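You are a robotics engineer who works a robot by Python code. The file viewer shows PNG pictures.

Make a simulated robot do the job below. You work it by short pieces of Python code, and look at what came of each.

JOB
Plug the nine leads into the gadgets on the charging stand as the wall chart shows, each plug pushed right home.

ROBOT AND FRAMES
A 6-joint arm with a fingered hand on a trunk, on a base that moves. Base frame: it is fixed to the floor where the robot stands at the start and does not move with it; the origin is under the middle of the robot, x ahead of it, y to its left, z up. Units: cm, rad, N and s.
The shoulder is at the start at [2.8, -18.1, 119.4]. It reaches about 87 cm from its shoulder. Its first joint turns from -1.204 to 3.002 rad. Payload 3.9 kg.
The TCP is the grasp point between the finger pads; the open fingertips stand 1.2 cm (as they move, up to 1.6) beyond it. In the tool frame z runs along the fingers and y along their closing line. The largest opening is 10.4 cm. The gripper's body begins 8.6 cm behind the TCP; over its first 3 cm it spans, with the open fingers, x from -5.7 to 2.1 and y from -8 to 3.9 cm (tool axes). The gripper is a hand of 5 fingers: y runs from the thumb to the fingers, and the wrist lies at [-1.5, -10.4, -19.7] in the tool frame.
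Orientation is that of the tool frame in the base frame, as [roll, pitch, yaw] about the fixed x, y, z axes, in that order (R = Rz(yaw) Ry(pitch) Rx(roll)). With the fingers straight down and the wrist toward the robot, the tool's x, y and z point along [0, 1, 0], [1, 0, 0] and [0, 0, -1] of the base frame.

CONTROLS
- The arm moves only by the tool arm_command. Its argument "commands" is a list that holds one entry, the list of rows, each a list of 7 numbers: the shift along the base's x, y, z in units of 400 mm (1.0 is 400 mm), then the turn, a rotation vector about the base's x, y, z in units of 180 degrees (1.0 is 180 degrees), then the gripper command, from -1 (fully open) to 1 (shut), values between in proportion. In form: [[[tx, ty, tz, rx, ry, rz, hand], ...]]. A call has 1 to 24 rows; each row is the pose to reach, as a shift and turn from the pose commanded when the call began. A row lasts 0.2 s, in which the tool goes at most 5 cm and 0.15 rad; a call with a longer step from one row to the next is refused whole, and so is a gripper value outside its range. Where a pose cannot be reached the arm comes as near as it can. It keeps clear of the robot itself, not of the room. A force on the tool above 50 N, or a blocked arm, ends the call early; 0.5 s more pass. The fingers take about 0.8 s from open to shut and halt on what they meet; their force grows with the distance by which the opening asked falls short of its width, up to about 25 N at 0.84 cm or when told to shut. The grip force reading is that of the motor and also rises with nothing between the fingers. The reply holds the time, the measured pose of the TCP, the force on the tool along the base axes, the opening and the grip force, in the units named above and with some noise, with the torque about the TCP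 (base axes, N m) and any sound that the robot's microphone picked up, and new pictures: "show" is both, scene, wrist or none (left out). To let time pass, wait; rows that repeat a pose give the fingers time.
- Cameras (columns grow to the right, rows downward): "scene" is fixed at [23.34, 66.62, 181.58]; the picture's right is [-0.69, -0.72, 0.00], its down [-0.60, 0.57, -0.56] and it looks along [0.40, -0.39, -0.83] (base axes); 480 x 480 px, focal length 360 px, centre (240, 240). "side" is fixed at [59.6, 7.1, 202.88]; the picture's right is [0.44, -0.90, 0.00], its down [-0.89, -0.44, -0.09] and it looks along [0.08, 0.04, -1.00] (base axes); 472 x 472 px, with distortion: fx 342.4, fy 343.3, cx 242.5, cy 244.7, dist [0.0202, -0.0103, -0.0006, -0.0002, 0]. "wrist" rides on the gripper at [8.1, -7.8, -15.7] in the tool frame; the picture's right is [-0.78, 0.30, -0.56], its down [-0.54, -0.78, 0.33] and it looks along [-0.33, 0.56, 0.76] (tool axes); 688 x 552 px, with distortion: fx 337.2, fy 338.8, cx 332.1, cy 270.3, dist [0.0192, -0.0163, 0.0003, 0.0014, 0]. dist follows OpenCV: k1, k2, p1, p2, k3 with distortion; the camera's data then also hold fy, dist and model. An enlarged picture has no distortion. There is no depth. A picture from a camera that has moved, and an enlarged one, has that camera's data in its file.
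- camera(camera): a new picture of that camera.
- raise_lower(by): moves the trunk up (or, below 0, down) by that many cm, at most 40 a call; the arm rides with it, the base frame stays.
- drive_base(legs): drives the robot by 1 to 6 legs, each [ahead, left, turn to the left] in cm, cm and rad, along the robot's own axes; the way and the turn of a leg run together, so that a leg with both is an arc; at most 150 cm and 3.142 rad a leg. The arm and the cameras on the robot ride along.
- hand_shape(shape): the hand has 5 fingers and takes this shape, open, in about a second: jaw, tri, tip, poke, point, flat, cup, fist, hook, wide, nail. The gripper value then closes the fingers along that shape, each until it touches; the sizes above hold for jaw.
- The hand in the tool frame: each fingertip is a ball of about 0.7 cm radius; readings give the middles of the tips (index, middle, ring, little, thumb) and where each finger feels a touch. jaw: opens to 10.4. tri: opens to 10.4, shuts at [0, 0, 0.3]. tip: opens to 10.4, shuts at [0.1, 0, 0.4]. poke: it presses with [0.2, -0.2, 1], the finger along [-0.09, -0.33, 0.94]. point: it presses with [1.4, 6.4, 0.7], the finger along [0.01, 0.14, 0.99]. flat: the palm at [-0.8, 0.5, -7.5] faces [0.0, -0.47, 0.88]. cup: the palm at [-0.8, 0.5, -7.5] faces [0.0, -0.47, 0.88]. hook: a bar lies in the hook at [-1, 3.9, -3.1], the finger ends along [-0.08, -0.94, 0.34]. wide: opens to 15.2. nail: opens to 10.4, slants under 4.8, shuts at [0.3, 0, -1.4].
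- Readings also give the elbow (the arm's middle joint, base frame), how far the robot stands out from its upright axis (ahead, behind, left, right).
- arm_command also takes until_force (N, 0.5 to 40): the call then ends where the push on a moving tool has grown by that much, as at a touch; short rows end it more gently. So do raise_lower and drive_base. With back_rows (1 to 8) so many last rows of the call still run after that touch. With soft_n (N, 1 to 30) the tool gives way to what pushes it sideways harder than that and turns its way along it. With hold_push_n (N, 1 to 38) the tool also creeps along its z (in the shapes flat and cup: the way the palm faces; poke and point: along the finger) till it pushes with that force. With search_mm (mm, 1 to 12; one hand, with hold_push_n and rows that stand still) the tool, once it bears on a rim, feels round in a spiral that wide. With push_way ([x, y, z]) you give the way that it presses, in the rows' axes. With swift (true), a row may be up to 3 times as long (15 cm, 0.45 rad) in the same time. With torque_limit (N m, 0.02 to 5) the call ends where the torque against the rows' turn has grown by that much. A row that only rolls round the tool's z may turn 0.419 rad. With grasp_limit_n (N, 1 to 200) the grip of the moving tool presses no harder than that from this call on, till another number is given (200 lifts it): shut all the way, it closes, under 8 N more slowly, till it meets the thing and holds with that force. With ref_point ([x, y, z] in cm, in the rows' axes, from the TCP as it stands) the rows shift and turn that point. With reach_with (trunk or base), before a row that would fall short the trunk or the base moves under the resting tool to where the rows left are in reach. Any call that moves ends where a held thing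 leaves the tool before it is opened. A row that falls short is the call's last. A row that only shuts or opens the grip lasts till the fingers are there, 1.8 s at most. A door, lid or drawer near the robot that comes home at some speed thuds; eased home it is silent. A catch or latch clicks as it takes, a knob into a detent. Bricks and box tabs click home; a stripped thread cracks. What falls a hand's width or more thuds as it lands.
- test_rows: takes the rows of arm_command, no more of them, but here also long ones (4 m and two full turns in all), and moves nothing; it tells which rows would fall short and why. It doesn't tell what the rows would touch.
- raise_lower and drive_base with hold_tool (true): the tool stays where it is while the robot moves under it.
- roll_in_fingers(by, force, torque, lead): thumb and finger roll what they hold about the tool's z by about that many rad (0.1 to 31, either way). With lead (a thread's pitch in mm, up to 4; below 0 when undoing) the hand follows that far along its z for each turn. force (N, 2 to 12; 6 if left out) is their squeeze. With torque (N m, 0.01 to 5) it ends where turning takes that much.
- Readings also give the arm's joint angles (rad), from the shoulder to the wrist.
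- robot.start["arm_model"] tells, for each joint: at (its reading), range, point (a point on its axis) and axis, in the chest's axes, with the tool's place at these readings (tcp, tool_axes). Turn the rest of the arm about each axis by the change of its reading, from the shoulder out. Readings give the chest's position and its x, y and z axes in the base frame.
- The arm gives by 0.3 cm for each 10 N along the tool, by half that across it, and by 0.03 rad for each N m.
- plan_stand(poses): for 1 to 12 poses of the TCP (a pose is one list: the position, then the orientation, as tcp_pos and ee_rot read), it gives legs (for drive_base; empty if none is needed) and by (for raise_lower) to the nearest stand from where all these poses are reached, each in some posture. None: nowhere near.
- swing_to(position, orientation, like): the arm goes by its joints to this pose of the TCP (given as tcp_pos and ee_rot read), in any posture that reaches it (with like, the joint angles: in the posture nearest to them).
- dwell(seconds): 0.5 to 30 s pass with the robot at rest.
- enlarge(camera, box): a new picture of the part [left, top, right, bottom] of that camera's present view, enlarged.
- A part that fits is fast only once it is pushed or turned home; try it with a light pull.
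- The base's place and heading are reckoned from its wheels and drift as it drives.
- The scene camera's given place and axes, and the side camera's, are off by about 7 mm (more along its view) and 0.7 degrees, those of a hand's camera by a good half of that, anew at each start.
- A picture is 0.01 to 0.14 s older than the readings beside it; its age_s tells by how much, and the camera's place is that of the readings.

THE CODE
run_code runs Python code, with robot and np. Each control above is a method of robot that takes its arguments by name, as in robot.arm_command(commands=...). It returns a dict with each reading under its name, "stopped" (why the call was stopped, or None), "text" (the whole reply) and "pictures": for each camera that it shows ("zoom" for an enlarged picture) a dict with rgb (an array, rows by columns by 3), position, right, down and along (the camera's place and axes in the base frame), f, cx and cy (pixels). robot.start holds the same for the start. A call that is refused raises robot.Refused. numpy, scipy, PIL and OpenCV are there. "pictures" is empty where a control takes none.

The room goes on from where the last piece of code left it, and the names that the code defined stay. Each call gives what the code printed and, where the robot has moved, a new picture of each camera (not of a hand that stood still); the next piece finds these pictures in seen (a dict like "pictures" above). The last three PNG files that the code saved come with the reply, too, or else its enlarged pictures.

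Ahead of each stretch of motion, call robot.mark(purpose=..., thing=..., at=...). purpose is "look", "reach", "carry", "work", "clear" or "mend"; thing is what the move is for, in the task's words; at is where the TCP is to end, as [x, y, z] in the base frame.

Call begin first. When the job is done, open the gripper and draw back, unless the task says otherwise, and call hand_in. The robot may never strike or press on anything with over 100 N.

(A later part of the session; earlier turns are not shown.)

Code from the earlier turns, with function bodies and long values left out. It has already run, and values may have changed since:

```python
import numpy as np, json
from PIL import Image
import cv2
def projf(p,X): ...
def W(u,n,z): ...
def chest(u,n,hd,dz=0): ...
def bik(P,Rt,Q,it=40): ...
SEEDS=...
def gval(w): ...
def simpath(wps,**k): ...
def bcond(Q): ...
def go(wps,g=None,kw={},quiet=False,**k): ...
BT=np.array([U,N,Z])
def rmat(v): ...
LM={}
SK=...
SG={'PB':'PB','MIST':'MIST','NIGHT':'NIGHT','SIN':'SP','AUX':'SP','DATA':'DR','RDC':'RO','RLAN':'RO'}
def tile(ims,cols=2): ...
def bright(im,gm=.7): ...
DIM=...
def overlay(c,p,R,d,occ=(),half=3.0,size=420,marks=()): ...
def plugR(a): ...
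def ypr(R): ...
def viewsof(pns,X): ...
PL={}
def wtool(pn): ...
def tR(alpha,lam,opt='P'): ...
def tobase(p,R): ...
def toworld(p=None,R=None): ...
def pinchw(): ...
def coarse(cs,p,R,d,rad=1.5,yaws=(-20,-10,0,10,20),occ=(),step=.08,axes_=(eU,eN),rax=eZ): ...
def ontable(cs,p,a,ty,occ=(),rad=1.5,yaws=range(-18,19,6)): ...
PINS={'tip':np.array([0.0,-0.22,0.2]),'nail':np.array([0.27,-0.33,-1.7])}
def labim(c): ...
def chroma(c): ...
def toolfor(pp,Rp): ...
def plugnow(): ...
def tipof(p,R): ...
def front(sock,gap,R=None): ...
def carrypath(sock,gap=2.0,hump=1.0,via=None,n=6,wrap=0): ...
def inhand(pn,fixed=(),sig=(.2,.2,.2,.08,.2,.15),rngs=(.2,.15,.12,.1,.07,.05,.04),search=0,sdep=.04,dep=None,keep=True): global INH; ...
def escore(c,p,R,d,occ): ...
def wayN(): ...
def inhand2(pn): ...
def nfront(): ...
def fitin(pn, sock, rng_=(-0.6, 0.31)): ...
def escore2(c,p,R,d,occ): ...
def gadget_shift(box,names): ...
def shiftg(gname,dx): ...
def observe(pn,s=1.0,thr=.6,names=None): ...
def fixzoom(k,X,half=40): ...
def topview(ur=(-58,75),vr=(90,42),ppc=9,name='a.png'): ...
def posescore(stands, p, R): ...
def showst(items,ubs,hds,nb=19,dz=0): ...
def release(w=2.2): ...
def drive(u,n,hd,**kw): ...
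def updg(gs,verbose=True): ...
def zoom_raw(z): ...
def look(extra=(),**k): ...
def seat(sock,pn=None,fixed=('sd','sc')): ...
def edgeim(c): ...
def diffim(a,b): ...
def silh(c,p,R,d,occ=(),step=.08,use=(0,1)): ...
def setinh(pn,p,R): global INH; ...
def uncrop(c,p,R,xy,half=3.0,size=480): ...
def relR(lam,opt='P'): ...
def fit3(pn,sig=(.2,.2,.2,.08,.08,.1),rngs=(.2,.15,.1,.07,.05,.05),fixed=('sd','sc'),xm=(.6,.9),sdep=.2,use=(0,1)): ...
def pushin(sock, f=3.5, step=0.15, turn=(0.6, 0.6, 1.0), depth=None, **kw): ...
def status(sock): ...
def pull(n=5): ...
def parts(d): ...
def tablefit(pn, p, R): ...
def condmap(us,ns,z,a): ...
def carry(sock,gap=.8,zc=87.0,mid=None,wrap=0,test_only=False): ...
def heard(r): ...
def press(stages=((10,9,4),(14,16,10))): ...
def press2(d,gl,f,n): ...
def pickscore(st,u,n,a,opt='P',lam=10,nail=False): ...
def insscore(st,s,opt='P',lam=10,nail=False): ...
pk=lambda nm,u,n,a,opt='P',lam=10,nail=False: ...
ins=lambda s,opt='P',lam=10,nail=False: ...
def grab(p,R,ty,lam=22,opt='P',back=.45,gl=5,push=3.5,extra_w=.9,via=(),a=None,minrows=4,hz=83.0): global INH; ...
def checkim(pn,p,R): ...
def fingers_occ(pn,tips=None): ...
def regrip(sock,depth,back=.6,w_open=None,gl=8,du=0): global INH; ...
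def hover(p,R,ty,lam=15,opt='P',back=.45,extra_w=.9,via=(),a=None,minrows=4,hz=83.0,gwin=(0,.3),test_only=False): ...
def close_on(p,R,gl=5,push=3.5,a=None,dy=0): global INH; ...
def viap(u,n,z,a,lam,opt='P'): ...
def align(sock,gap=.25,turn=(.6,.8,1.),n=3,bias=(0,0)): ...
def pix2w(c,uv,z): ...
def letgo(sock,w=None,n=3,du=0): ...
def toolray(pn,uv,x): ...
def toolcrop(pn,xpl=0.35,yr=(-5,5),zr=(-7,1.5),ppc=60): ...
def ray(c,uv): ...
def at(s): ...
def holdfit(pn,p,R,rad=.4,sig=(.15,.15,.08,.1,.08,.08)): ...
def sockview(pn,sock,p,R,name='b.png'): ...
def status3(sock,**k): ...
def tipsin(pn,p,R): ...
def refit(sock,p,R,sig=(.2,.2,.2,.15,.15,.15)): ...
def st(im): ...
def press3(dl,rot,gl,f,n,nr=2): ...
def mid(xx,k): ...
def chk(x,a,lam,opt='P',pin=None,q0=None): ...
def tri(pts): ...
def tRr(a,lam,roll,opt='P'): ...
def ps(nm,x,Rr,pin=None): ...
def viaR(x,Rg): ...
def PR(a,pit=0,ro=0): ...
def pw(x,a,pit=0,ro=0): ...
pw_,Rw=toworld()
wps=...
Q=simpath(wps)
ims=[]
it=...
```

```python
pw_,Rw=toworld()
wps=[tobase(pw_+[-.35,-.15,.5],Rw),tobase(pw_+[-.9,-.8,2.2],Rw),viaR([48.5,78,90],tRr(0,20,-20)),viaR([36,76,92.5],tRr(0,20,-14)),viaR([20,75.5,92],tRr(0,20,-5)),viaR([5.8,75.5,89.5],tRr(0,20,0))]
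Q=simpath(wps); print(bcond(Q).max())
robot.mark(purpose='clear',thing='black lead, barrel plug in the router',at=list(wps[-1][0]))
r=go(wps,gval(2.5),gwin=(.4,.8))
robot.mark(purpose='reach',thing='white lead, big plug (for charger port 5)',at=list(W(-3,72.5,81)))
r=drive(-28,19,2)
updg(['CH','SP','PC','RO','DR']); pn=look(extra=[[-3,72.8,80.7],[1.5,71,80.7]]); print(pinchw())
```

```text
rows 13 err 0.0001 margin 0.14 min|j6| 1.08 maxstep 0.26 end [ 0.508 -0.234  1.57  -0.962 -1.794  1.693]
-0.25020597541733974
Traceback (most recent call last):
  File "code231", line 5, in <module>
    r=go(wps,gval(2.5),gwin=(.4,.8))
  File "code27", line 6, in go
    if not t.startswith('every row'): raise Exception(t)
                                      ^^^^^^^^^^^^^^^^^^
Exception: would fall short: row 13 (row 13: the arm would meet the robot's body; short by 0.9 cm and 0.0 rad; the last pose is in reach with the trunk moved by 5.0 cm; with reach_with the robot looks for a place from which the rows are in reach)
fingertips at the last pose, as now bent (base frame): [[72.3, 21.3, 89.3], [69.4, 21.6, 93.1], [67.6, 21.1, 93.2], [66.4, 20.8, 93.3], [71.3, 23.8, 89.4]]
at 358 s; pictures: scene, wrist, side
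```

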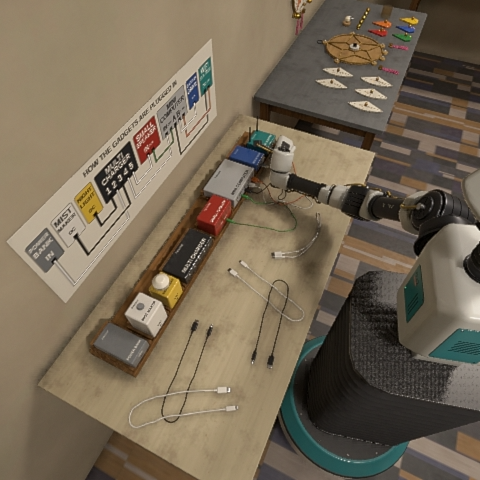

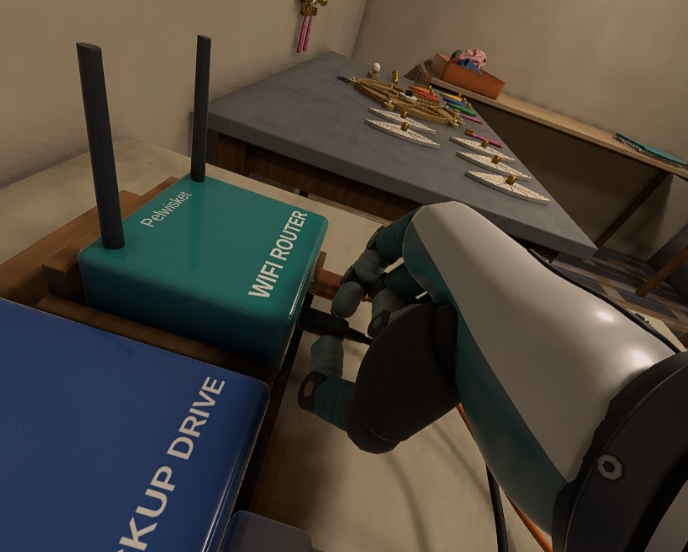

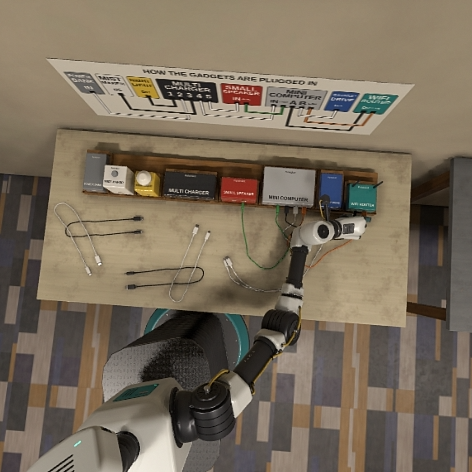

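```python
print(SEEDS); print([(j['range']) for j in robot.start['arm_model']['joints']] if 'joints' in robot.start['arm_model'] else robot.start['arm_model'])
def qat(st,x,Rr,seed=None):
    C,RC=chest(st[0],st[1],np.radians(st[2]),st[3] if len(st)>3 else 0); p=np.array(x,float)-Rr@PINS['nail']; pb=BT.T@p; Rb=BT.T@Rr
    Q,e=bik((RC.T@(pb-C))[None],(RC.T@Rb)[None],np.array([SEEDS[0] if seed is None else seed]),40); return Q[0],e[0]
for st in ((-28,19,2),(-32,19,2),(-32,19,-2)):
    for nm,x,a in (('W2A',[-3,72.4,81],-15),('W2Ah',[-3,72.4,86],-15),('C5',[.65,81.2,84.5],0),('C4',[-2.45,81.2,84.5],0),('C4pre',[-2.45,77,86],0),('PIN',[22.2,81.2,84.5],0),('W3A',[9.8,62,81],30),('W3Ah',[9.8,62,86],30)):
        q,e=qat(st,x,tR(a,20)); print(st,nm,q.round(2),round(e,4),bcond(q[None]).round(2))
```

```text
[[ 0.4  0.5  0.   1.4  0.  -1.3  0. ]
 [ 0.4  0.5  0.   1.4 -1.2 -1.4  2. ]
 [ 0.4  0.5  0.   1.4  1.2 -1.4 -2. ]
 [ 0.4  0.5  0.   1.4 -2.4 -1.4  2.3]
 [ 0.4  0.5  0.   1.4  2.4 -1.4 -2.3]
 [ 0.4  0.5  0.   1.4  2.2  1.4 -1.2]
 [ 0.4  0.5  0.   1.4 -2.2  1.4  1.2]
 [ 0.4  0.5  0.   1.4  0.5  1.4  0. ]
 [ 0.4  0.5  0.   1.4 -1.   1.4  0. ]]
{'at': [0.53913, 1.02084, 0.0, 2.21325, 1.01857, -1.74358, 0.54315], 'range': [[-1.15192, 2.96706], [-0.40143, 2.56563], [0.0, 0.0], [0.03491, 2.51327], [-2.86234, 2.86234], [-2.00713, 2.00713], [-3.00197, 3.00197]], 'point': [[3.88, -10.73, 0.14], [3.88, -17.7, 0.17], [6.54, -26.18, -4.25], [15.33, -45.97, -13.03], [22.6, -43.03, -6.6], [35.85, -37.73, 9.5], [39.45, -37.76, 5.34]], 'axis': [[-0.0002, -1.0, 0.0036], [-0.8577, -0.0016, -0.5142], [0.0, 0.0, 0.0], [-0.4385, -0.5199, 0.7331], [0.5257, 0.5132, 0.6784], [0.3906, -0.8541, 0.3434], [0.654, -0.005, -0.7564]], 'slides': [False, False, False, False, False, False, False], 'tcp': [47.59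, -36.35, -9.48], 'tool_axes': [[0.0005, 1.0, -0.0062], [0.9977, -0.0001, 0.0671], [0.0671, -0.0063, -0.9977]]}
(-28, 19, 2) W2A [ 0.47 -0.19  0.    1.35 -0.89 -1.65  1.93] 0.0 [-0.44]
(-28, 19, 2) W2Ah [ 0.51 -0.2   0.    1.44 -0.92 -1.75  1.82] 0.0 [-0.47]
(-28, 19, 2) C5 [ 0.67 -0.05  0.    1.16 -0.71 -1.48  1.71] 0.0 [-0.39]
(-28, 19, 2) C4 [ 0.67 -0.12  0.    1.15 -0.77 -1.49  1.73] 0.0 [-0.39]
(-28, 19, 2) C4pre [ 0.56 -0.14  0.    1.39 -0.8  -1.58  1.64] 0.0 [-0.46]
(-28, 19, 2) PIN [ 0.75  0.36  0.    0.94 -0.33 -1.26  1.58] 0.0 [-0.29]
(-28, 19, 2) W3A [-0.15  0.51  0.    2.04 -0.05 -1.31  1.45] 0.0 [-0.29]
(-28, 19, 2) W3Ah [-0.13  0.62  0.    2.16  0.05 -1.45  1.5 ] 0.0 [-0.21]
(-32, 19, 2) W2A [ 0.46 -0.09  0.    1.37 -0.81 -1.65  1.9 ] 0.0 [-0.45]
(-32, 19, 2) W2Ah [ 0.51 -0.1   0.    1.47 -0.82 -1.75  1.8 ] 0.0 [-0.48]
(-32, 19, 2) C5 [ 0.67  0.03  0.    1.16 -0.63 -1.47  1.68] 0.0 [-0.39]
(-32, 19, 2) C4 [ 0.67 -0.03  0.    1.16 -0.69 -1.48  1.7 ] 0.0 [-0.39]
(-32, 19, 2) C4pre [ 0.56 -0.04  0.    1.41 -0.7  -1.58  1.61] 0.0 [-0.46]
(-32, 19, 2) PIN [ 0.81  0.42  0.    0.81 -0.29 -1.17  1.55] 0.0 [-0.24]
(-32, 19, 2) W3A [-0.21  0.7   0.    2.    0.07 -1.21  1.57] 0.0 [-0.25]
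(-32, 19, 2) W3Ah [-0.25  0.9   0.    2.12  0.19 -1.29  1.7 ] 0.0 [-0.14]
(-32, 19, -2) W2A [ 0.5  -0.17  0.    1.3  -0.87 -1.6   1.89] 0.0 [-0.43]
(-32, 19, -2) W2Ah [ 0.54 -0.18  0.    1.4  -0.88 -1.7   1.78] 0.0 [-0.46]
(-32, 19, -2) C5 [ 0.72 -0.05  0.    1.08 -0.69 -1.42  1.67] 0.0 [-0.37]
(-32, 19, -2) C4 [ 0.71 -0.11  0.    1.08 -0.75 -1.43  1.7 ] 0.0 [-0.37]
(-32, 19, -2) C4pre [ 0.6  -0.13  0.    1.34 -0.76 -1.53  1.6 ] 0.0 [-0.44]
(-32, 19, -2) PIN [ 0.9   0.33  0.    0.69 -0.37 -1.11  1.55] 0.0 [-0.21]
(-32, 19, -2) W3A [-0.07  0.53  0.    1.96  0.03 -1.25  1.36] 0.0 [-0.32]
(-32, 19, -2) W3Ah [-0.05  0.64  0.    2.07  0.12 -1.39  1.4 ] 0.0 [-0.24]
at 358 s; pictures: none, as the robot has not moved
```

```python
pw_,Rw=toworld()
wps=[tobase(pw_+[-.35,-.15,.5],Rw),tobase(pw_+[-.9,-.8,2.2],Rw),viaR([48.5,78,90],tRr(0,20,-20)),viaR([36,76.5,92.5],tRr(0,20,-14)),viaR([22,76.5,91],tRr(0,20,-5)),viaR([11.2,76.8,87.5],tRr(-3,20,0))]
Q=simpath(wps); print(bcond(Q).max())
robot.mark(purpose='clear',thing='black lead, barrel plug in the router',at=list(wps[-1][0]))
r=go(wps,gval(2.5),gwin=(.4,.8))
robot.mark(purpose='reach',thing='white lead, big plug (for charger port 5)',at=list(W(-3,72.5,81)))
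r=drive(-33,19,3)
updg(['CH','SP','PC','RO','DR']); pn=look(extra=[[-3,72.8,80.7],[1.5,71,80.7]]); print(pinchw())
```

```text
rows 12 err 0.0001 margin 0.17 min|j6| 1.08 maxstep 0.25 end [ 0.496 -0.082  1.543 -0.817 -1.799  1.758]
-0.25020597541733974
t 361.7 tcp [10.716 76.726 85.63 ] F [ 0.766 -0.514 -1.   ] w 2.44 gf 0.0 q [ 0.492 -0.086  1.555 -0.822 -1.801  1.751] stop None
    ["joints allow a turn about the tool's z of: [0.349, -3.84]"]
base [-33.454  20.339] hd 2.2 None [4.759465259399593, 25.802165213587653, -0.21344012244017013]
CH shift [-0.008  0.005] turn -0.04 deg 4
SP shift [0.098 0.093] turn -0.01 deg 3
PC shift [-0.014  0.071] turn -0.08 deg 4
RO shift [ 0.086 -0.09 ] turn -0.06 deg 3
DR shift [-0.088 -0.106] turn -0.01 deg 3
w110 n 19 jit [-0.234  0.139  0.075  0.002 -0.     0.003] tool [-2.848 72.574 85.759]
stand [ 0.301  0.493  0.012  0.001 -0.    -0.008] 20 jit [-0.002  0.001  0.049  0.002  0.     0.   ]
[-3.043 72.403 87.47 ]
at 364 s; pictures: scene, wrist, side, 1502_zoom.png, 1503_zoom.png, 1504_zoom.png
```

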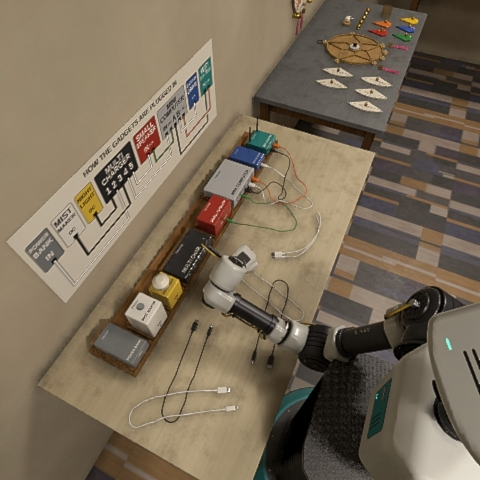

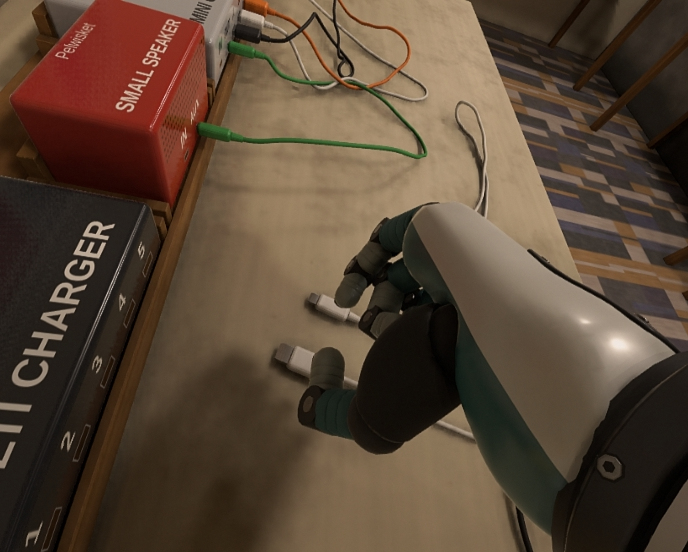

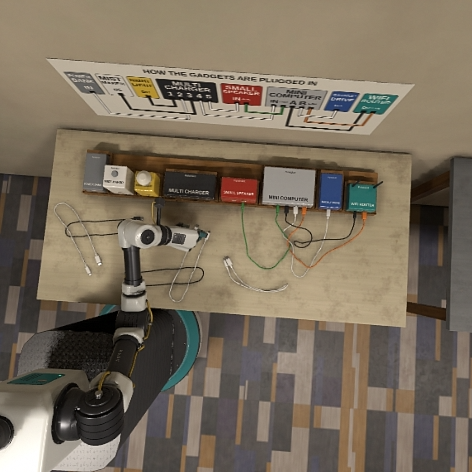

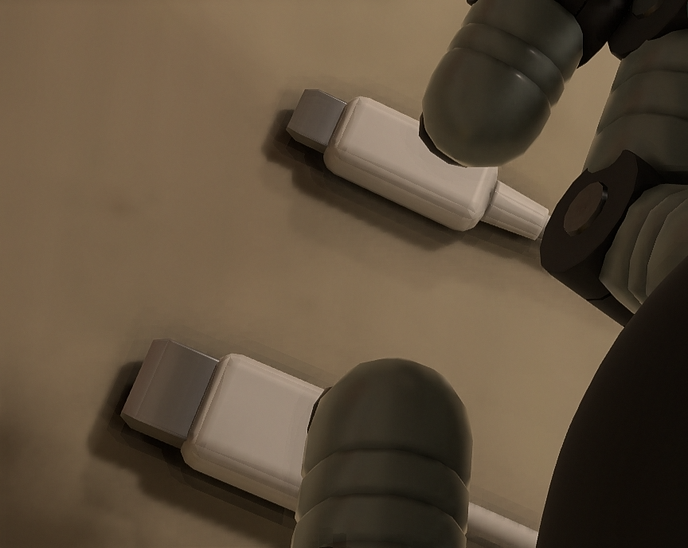

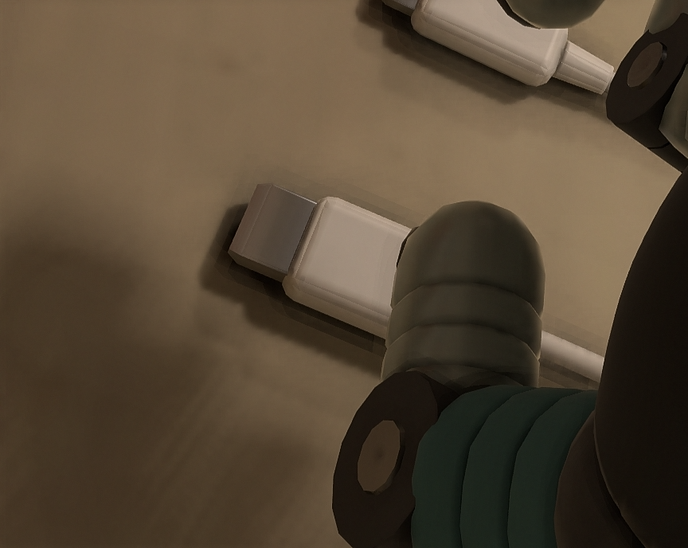

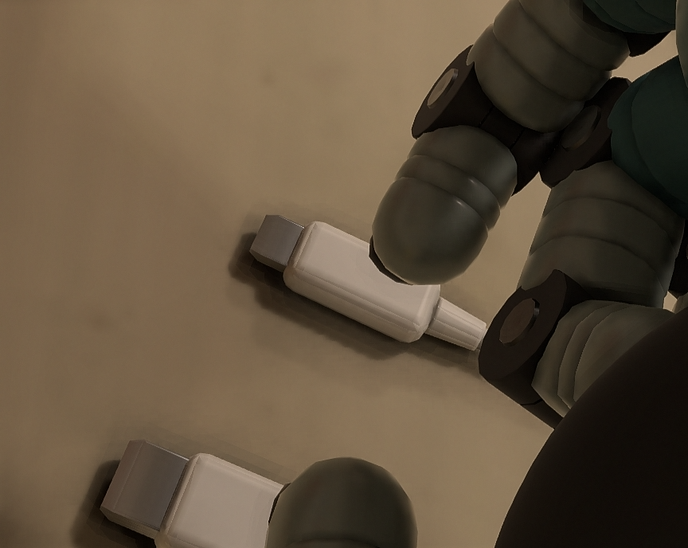

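```python
occ=fingers_occ(pn); ims=[]
for nm,xy,a,ty in (('W2A',[-3,72.8],-15,'A'),('W2C',[1.5,71],-17,'C')):
    cs=viewsof([pn],xy+[80.7])
    p,R,d,inf=ontable(cs,xy,a,ty,occ,rad=1.); print(nm,p,ypr(R),inf['inl']); PL[nm]=(p,R)
    c2=viewsof(['w100'],xy+[80.7]); p2,R2,d,inf=ontable(c2,xy,a,ty,(),rad=1.); print('   earlier',p2,ypr(R2),inf['inl'])
    ims.append(overlay(cs[0],p,R,DIM[ty],occ,size=420))
Image.fromarray(tile(ims,2)).save('a.png')
```

```text
W2A [-3.114 72.508 80.692] [-16.8  -0.1  -0.5] [0.95]
   earlier [-3.096 72.521 80.593] [-16.9  -3.1  -0.4] [0.84]
W2C [ 1.289 70.872 80.653] [-18.4   0.4   0.2] [0.95]
   earlier [ 1.297 70.859 80.638] [-18.6  -0.2   0. ] [0.56]
at 364 s; pictures: a.png
```

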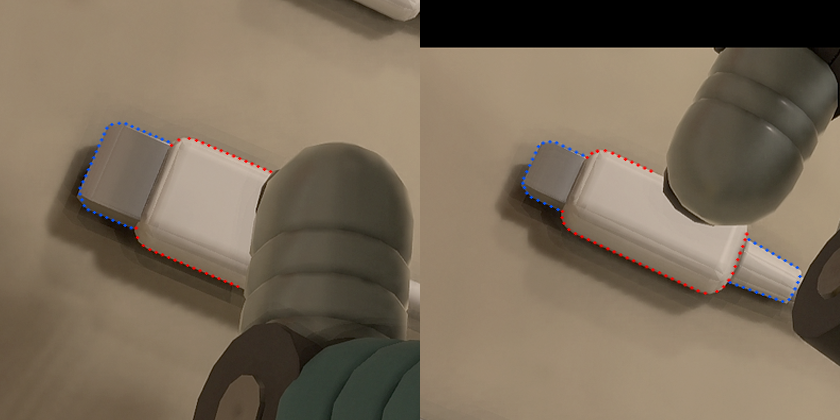

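```python
p,R=PL['W2A']
robot.mark(purpose='reach',thing='white lead, big plug (for charger port 5)',at=list(W(p[0],p[1]-.3,79.4)))
hover(p,R,'A',lam=20,back=.5,hz=83.0,minrows=3)
r=close_on(p,R,gl=6,push=3.5)
pn=look(); p,R,im=tablefit(pn,p,R); Image.fromarray(im).save('a.png')
```

```text
rows 2 err 0.0000 margin 0.21 min|j6| 1.72 maxstep 0.05 end [ 0.436 -0.085  1.473 -0.806 -1.716  1.862]
cond -0.4761977955645687
w 2.44 None pinch [-3.214 71.956 83.109]
t 367.1 tcp [-3.332 71.648 79.69 ] F [-0.02   0.223 -0.3  ] w 2.49 gf 0.0 q [ 0.424 -0.091  1.442 -0.815 -1.684  1.892] stop stopped in row 7: the force on the tool changed by as much as was asked; the commanded pose now lies on the row's line, as far along as the tool got
    ["joints allow a turn about the tool's z of: [0.524, -4.014]", "stopped in row 7: the force on the tool changed by as much as was asked; the commanded pose now lies on the row's line, as far along as the tool got"]
pinch at [-3.106 72.098 81.389]
t 369.5 tcp [-3.383 71.71  79.53 ] F [-0.198 -0.782  3.1  ] w 1.14 gf 5.7 q [ 0.428 -0.089  1.44  -0.803 -1.686  1.894] stop None
    ['mean force: [-0.46, 0.35, 3.73]', 'touch: [[0.13, 0.73, -1.05], -, -, -, [0.12, -0.97, -1.0]]', "joints allow a turn about the tool's z of: [0.524, -4.014]"]
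[[0.39, 1.22, -1.44], [-0.8, -0.26, -5.75], [-2.5, -0.54, -6.61], [-3.78, -0.51, -7.04], [0.28, -1.51, -1.48]]
w111 n 7 jit [ 0.035 -0.013  0.071  0.001  0.     0.   ] tool [-3.076 72.296 79.558]
plug [-3.102 72.514 80.7  ] [-17.    0.    0.1] [0.94] inhand [ 0.577 -0.095 -1.006] tips in plug frame [-0.424 -1.308  0.515 -0.552  1.421  0.525]
at 370 s; pictures: scene, wrist, side, a.png
```

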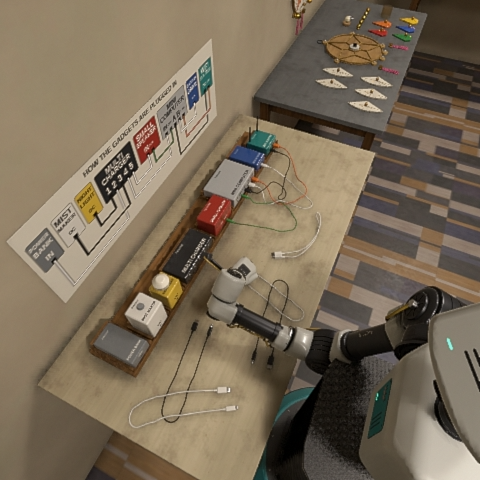

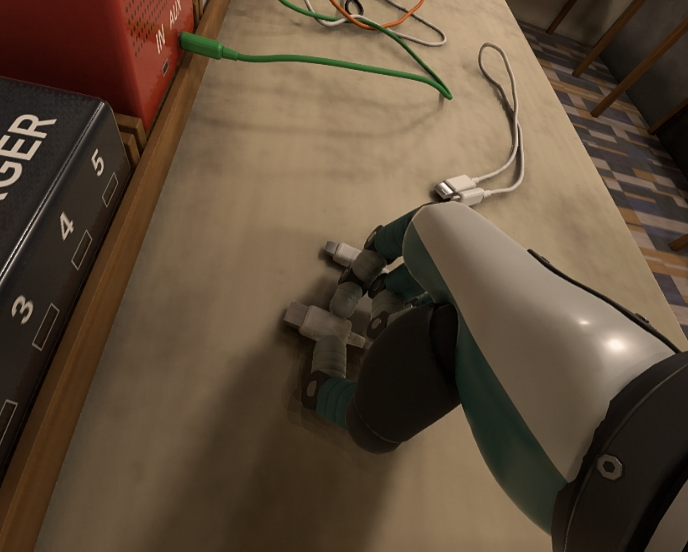

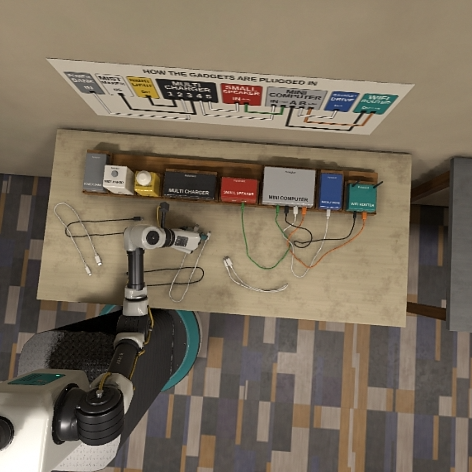

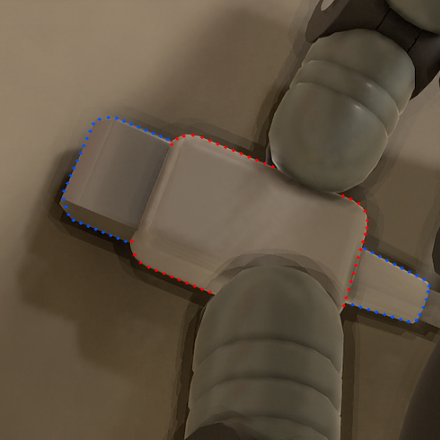

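```python
robot.mark(purpose='carry',thing='white lead, big plug to charger port 5',at=list(tobase(*toolfor(front('C5',.8),plugR(0)))[0]))
r=carry('C5',.8,mid=[[-1.6,75.3,84.2,-9]])
updg(['CH']); pn=look(); p,R=fit3(pn,fixed=('sd',),xm=(.3,)); print(tipsin(pn,p,R),tipof(p,R)-LM['s_C5']['X']); sockview(pn,'C5',p,R)
```

```text
rows 4 err 0.0000 margin 0.29 min|j6| 1.52 maxstep 0.12 end [ 0.578  0.052  1.328 -0.6   -1.522  1.626]
cond -0.4334488531751593
t 370.8 tcp [ 0.282 79.394 83.05 ] F [-0.632  0.032  0.2  ] w 1.15 gf 5.8 q [ 0.578  0.045  1.337 -0.606 -1.527  1.625] stop None
    ['touch: [[0.11, 0.68, -0.89], -, -, -, [0.17, -0.86, -1.08]]', "joints allow a turn about the tool's z of: [1.571, -4.363]"]
CH shift [-0.007  0.004] turn -0.01 deg 3
w112 n 7 jit [ 0.053 -0.065  0.025  0.     0.001  0.001] tool [ 0.706 79.861 82.96 ]
plug [ 0.579 80.059 84.001] [0.  0.3 2.5] tip [ 0.577 82.274 84.013] [0.92, 0.75] inhand [ 0.541 -0.13  -0.91 ]
[-0.422 -1.316  0.676 -0.546  1.412  0.569] [-0.052 -0.771 -0.237]
at 371 s; pictures: scene, wrist, side, a.png, b.png
```

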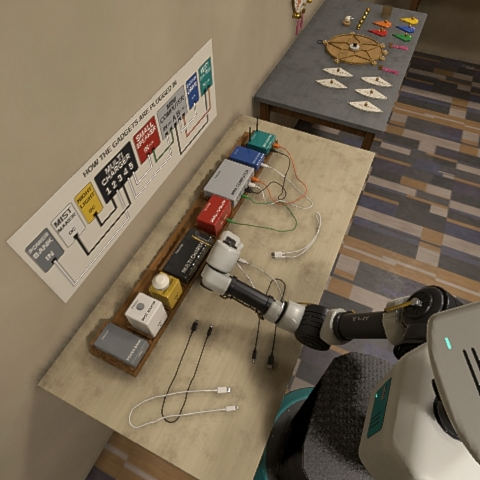

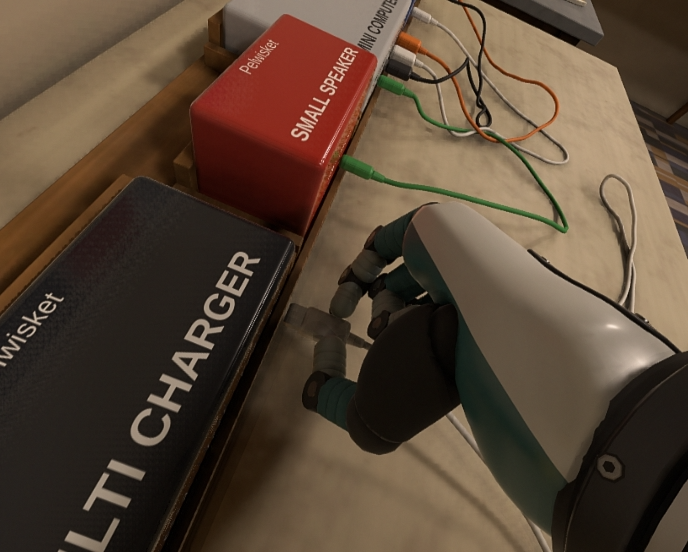

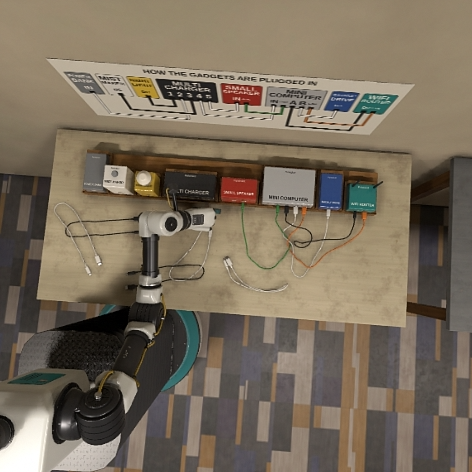

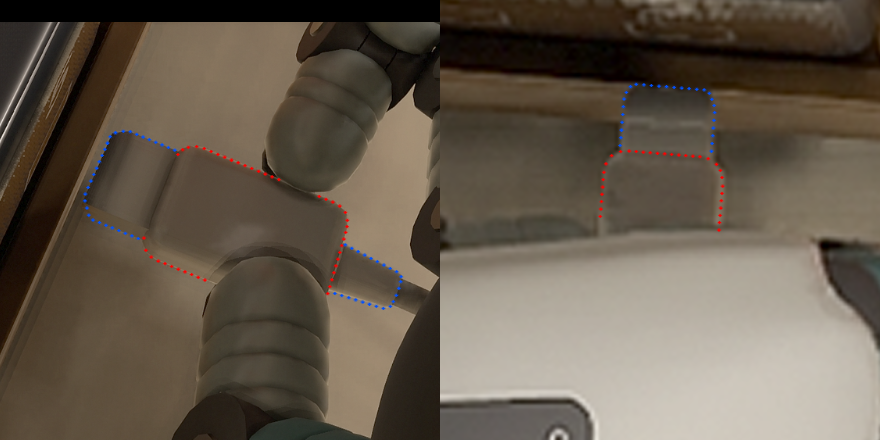

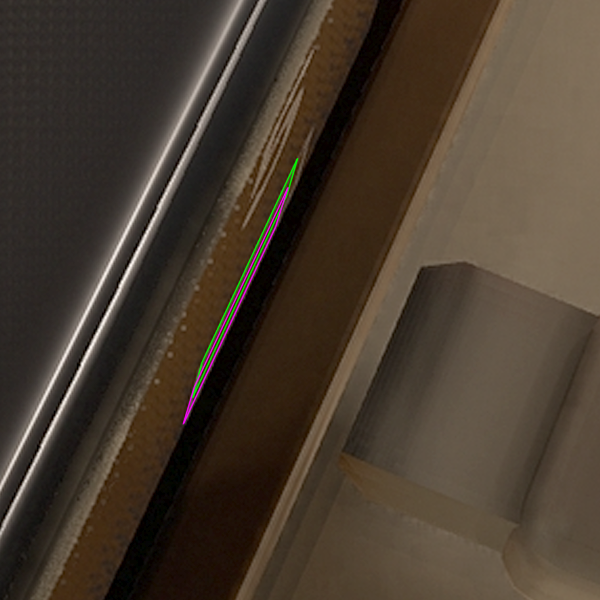

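```python
def sockim(pn,sock,size=330,half=1.6):
    X=LM['s_'+sock]['X']; cs=viewsof([pn],X)
    if not cs: return np.zeros((size,size,3),np.uint8)
    c=cs[0]; uv=projf(c,X)[0]; sc_=c['f']/((X-c['position'])@c['along']); k=size/(2*half*sc_)
    M=np.array([[k,0,size/2-k*(uv[0]-.5)-.5],[0,k,size/2-k*(uv[1]-.5)-.5]]); im=cv2.warpAffine(bright(c['rgb']),M,(size,size),flags=cv2.INTER_CUBIC)
    d=DIM[SK[sock]]; q=(projf(c,np.array([X+[sx*d['mw']/2,0,sz*d['mh']/2] for sx,sz in ((-1,-1),(1,-1),(1,1),(-1,1))]))-uv)*k+size/2-.5
    cv2.polylines(im,[np.round(q*16).astype(np.int32)],True,(0,255,0),1,cv2.LINE_AA,4); return im
Image.fromarray(tile([sockim(k,s) for k in ('w100','w101','w111') for s in ('C2','C3','C4','C5')],4)).save('a.png')
print([(s,LM['s_'+s]['X']) for s in ('C1','C2','C3','C4','C5','SIN','PIN')])
```

```text
[('C1', array([-11.703,  83.052,  84.251])), ('C2', array([-8.611, 83.051, 84.251])), ('C3', array([-5.556, 83.048, 84.251])), ('C4', array([-2.466, 83.046, 84.25 ])), ('C5', array([ 0.629, 83.045, 84.25 ])), ('SIN', array([ 9.965, 83.134, 84.253])), ('PIN', array([22.176, 83.124, 84.251]))]
at 371 s; pictures: a.png
```

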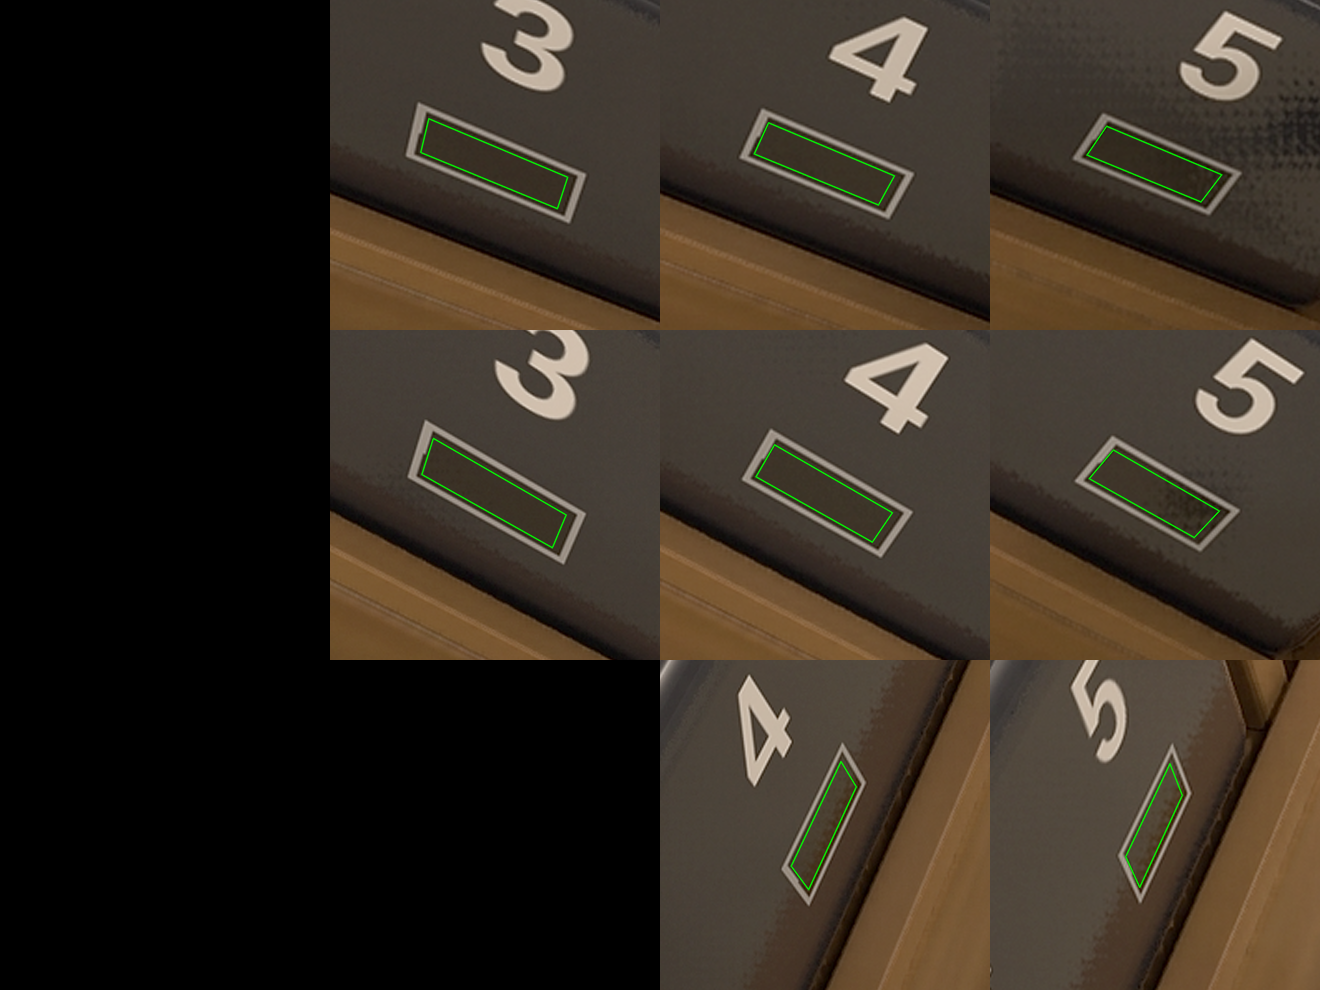

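```python
robot.mark(purpose='work',thing='white lead, big plug into charger port 5',at=list(tobase(*toolfor(front('C5',-.9),plugR(0)))[0]))
r=align('C5',.2)
pn=look(); p,R=fit3(pn,fixed=('sd',),xm=(.3,)); print(tipsin(pn,p,R),tipof(p,R)-LM['s_C5']['X'])
```

```text
t 371.5 tcp [ 0.597 79.732 83.2  ] F [-0.02   0.223  0.   ] w 1.15 gf 6.3 q [ 0.595  0.04   1.3   -0.642 -1.51   1.628] stop None
    ['touch: [[0.09, 0.69, -0.92], -, -, -, [0.07, -0.93, -1.11]]', "joints allow a turn about the tool's z of: [1.396, -4.363]"]
w113 n 8 jit [-0.059  0.098 -0.064  0.    -0.     0.001] tool [ 0.943 80.399 83.193]
plug [ 0.783 80.595 84.252] [0.8 1.5 3.4] tip [ 0.751 82.809 84.312] [0.91, 0.47] inhand [ 0.547 -0.131 -0.933]
[-0.423 -1.28   0.721 -0.511  1.441  0.492] [ 0.123 -0.236  0.062]
at 372 s; pictures: scene, wrist, side, a.png
```

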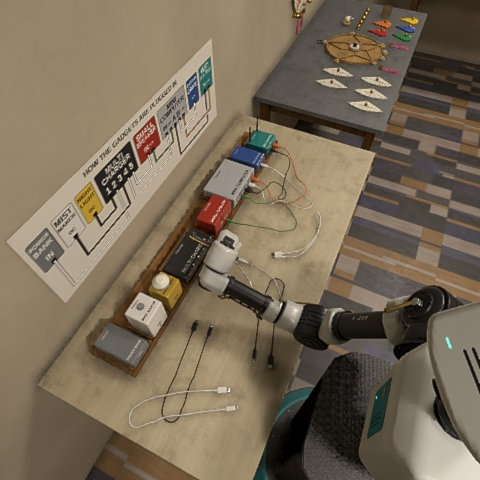

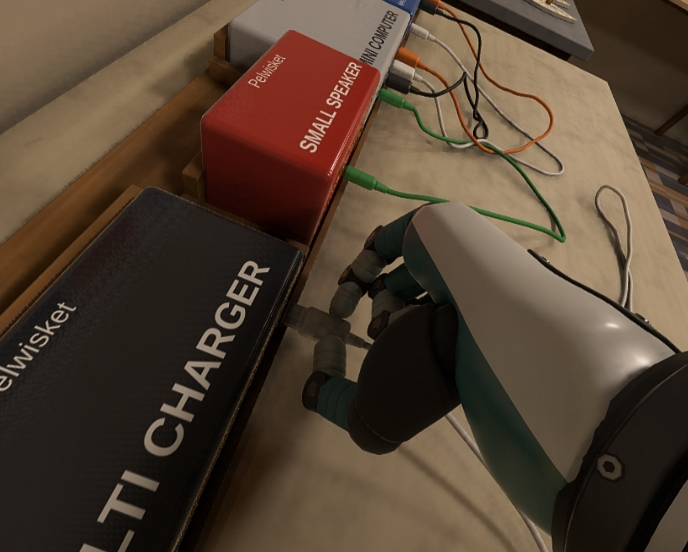

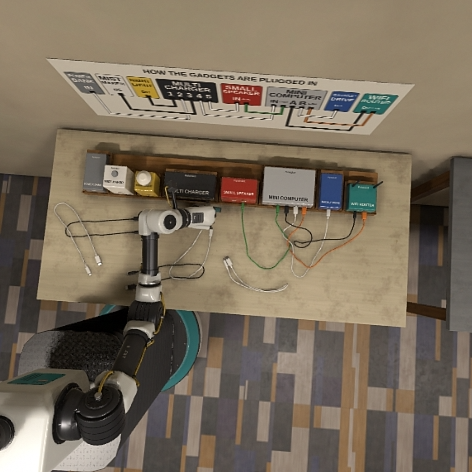

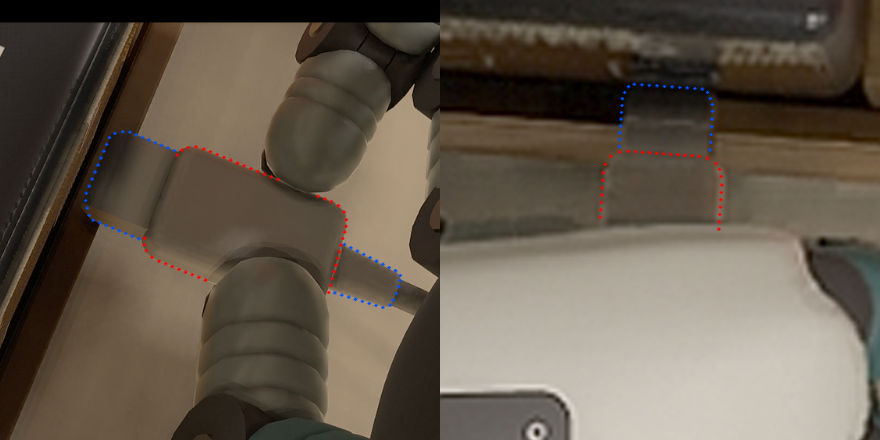

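```python
Image.fromarray(diffim('w111',pn)).save('a.png'); print(ypr(wtool(pn)[1]@np.diag([1,-1,-1])@rmat(np.radians([0,20,0]))))
pt,Rt=wtool('w111'); R_tab=Rt.T@plugR(-17); print('plug attitude if it has not moved in the hand',ypr(wtool(pn)[1]@R_tab))
```

```text
[ 0.2 -0.1 -1.5]
plug attitude if it has not moved in the hand [-0.   0.  -1.8]
at 372 s; pictures: a.png
```

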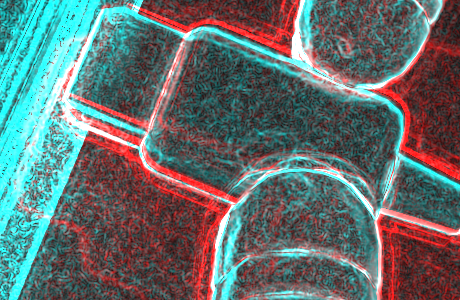

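```python
r=pushin('C5',f=3,depth=.55,turn=(.8,.6,.7),grasp_limit_n=7)
def stat(sock,fixed=('sd',),xm=(.0,),use=(0,2)):
    updg([SG[sock]],False); pn=look(verbose=False); p,R=fit3(pn,fixed=fixed,xm=xm,sig=(.2,.3,.2,.08,.1,.1),use=use,rngs=(.25,.2,.15,.1,.07,.05)); print('tips',tipsin(pn,p,R),'tip-socket',tipof(p,R)-LM['s_'+sock]['X'],'centre-socket',(p-LM['s_'+sock]['X'])[[0,2]]); return pn,p,R
pn,p,R=stat('C5')
```

```text
t 373.6 tcp [ 0.357 80.384 83.11 ] F [ 0.402 -1.445 -0.7  ] w 0.98 gf 6.6 q [ 0.62   0.021  1.236 -0.709 -1.494  1.644] stop stopped in row 6: the force on the tool changed by as much as was asked; the commanded pose now lies on the row's line, as far along as the tool got
    ['touch: [[0.23, 0.7, -0.92], -, -, -, [0.03, -0.87, -0.89]]', "joints allow a turn about the tool's z of: [1.396, -4.014]", "stopped in row 6: the force on the tool changed by as much as was asked; the commanded pose now lies on the row's line, as far along as the tool got"]
tip-socket [-0.138  0.437 -0.074] home at 0.93
plug [ 0.634 81.145 84.172] [-0.3  1.3  3. ] tip [ 0.647 83.36  84.224] [0.77, 0.53] inhand [ 0.532 -0.086 -0.899]
tips [-0.287 -1.196  0.734 -0.443  1.344  0.497] tip-socket [ 0.006  0.235 -0.026] centre-socket [-0.007 -0.077]
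at 374 s; pictures: scene, wrist, side, a.png
```

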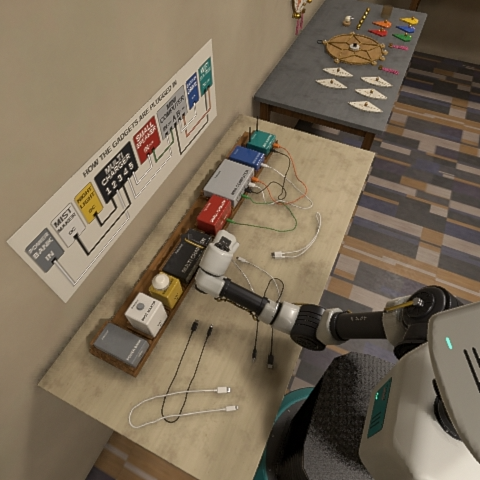

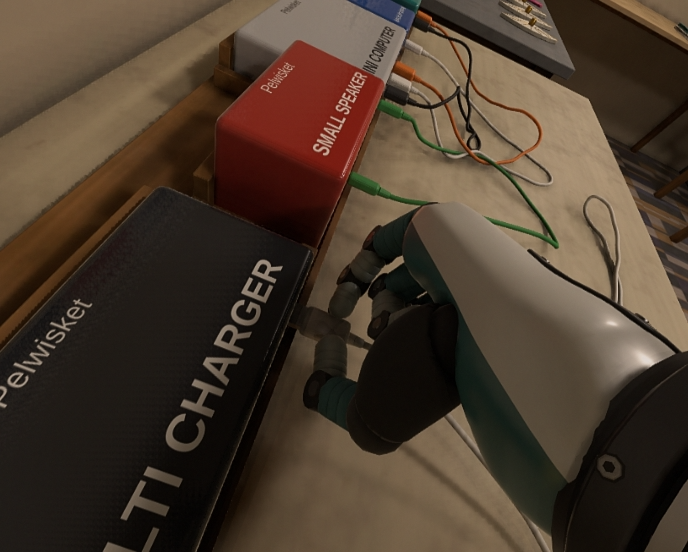

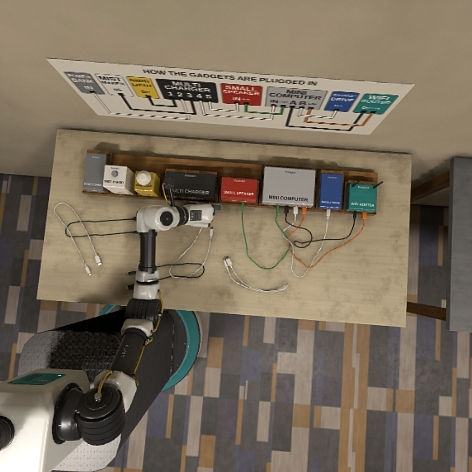

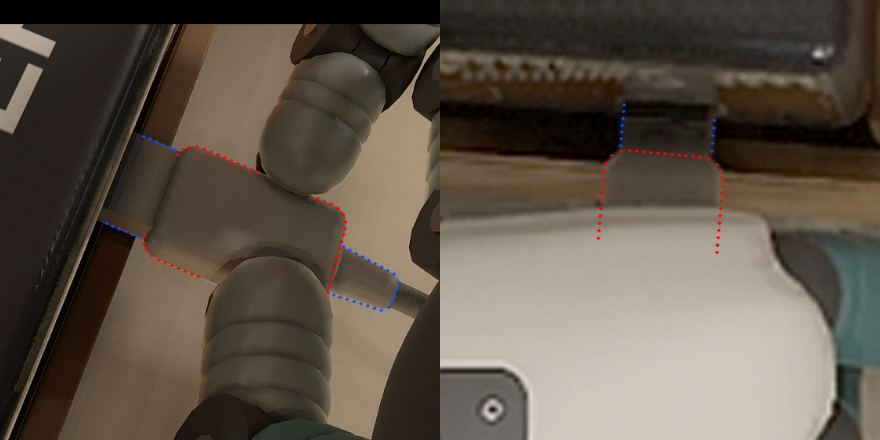

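```python
r=press2((0,.05),12,8,6); pn,p,R=stat('C5')
```

```text
t 375.0 tcp [ 0.402 80.581 83.19 ] F [ 1.387 -8.271  0.2  ] mean [ 1.517 -6.207  0.16 ] gf 12.3 tips [0.47, 1.22, -1.35] [0.21, -1.42, -1.52] [] None
plug [ 0.614 81.218 84.108] [0.9 4.  2.6] tip [ 0.577 83.427 84.262] [0.79, 0.58] inhand [ 0.473 -0.126 -0.842]
tips [-0.246 -1.242  0.829 -0.492  1.396  0.609] tip-socket [0.003 0.283 0.012] centre-socket [ 0.04  -0.142]
at 375 s; pictures: scene, wrist, side, a.png
```

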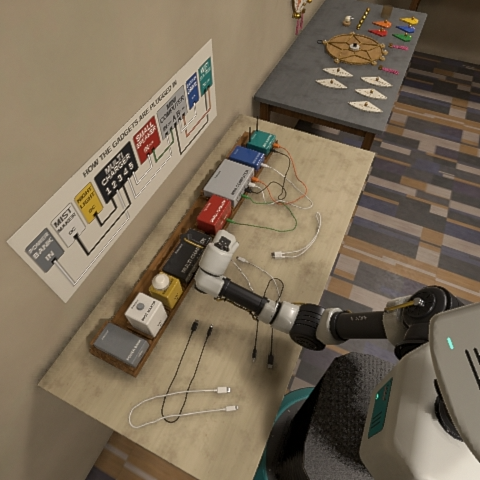

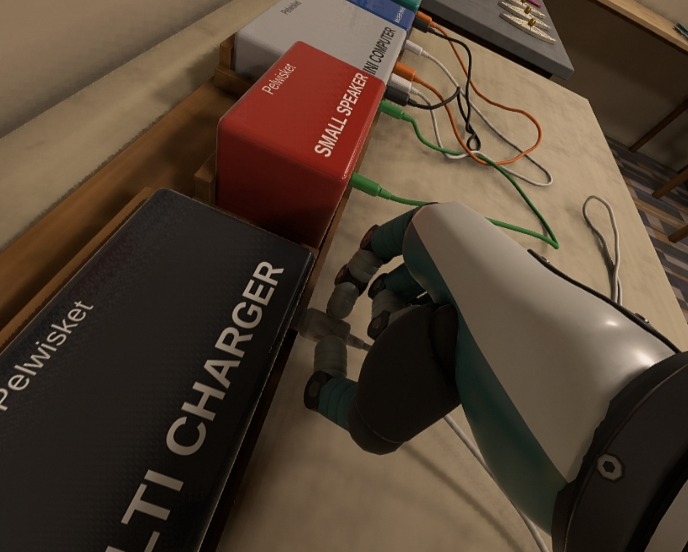

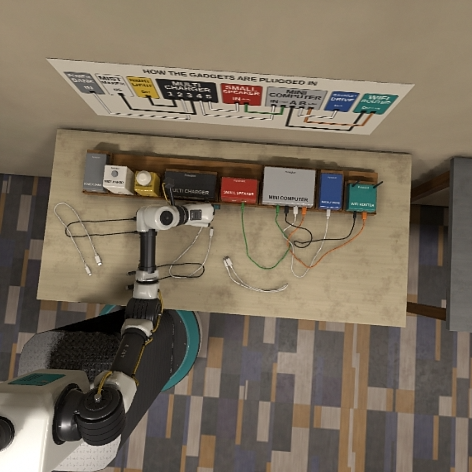

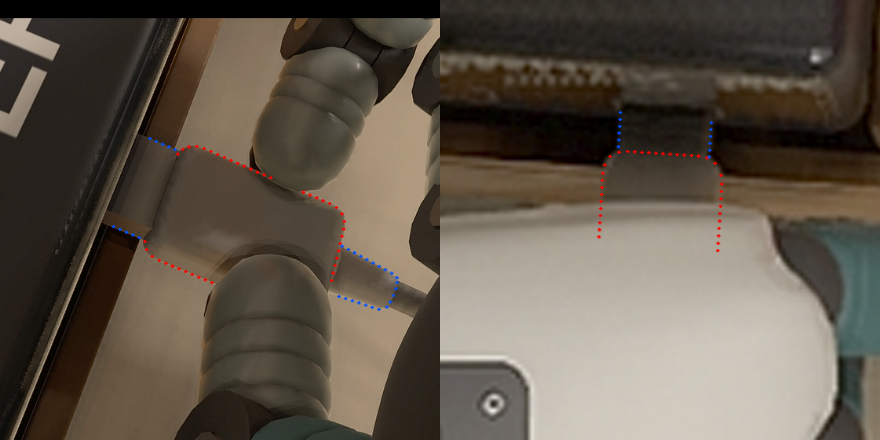

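```python
r=press2((.03,.18),13,10,7); pn,p,R=stat('C5')
```

```text
t 376.8 tcp [ 0.355 80.846 83.51 ] F [ 1.006 -7.048  0.7  ] mean [ 1.556 -6.877  0.33 ] gf 12.6 tips [0.46, 1.23, -1.28] [0.21, -1.42, -1.52] [] None
plug [ 0.574 81.516 84.255] [-1.4 -2.   4.3] tip [ 0.628 83.728 84.177] [0.69, 0.42] inhand [ 0.405 -0.159 -0.77 ]
tips [-0.217 -1.269  0.865 -0.576  1.367  0.609] tip-socket [ 0.055  0.583 -0.072] centre-socket [0.001 0.006]
at 377 s; pictures: scene, wrist, side, a.png
```

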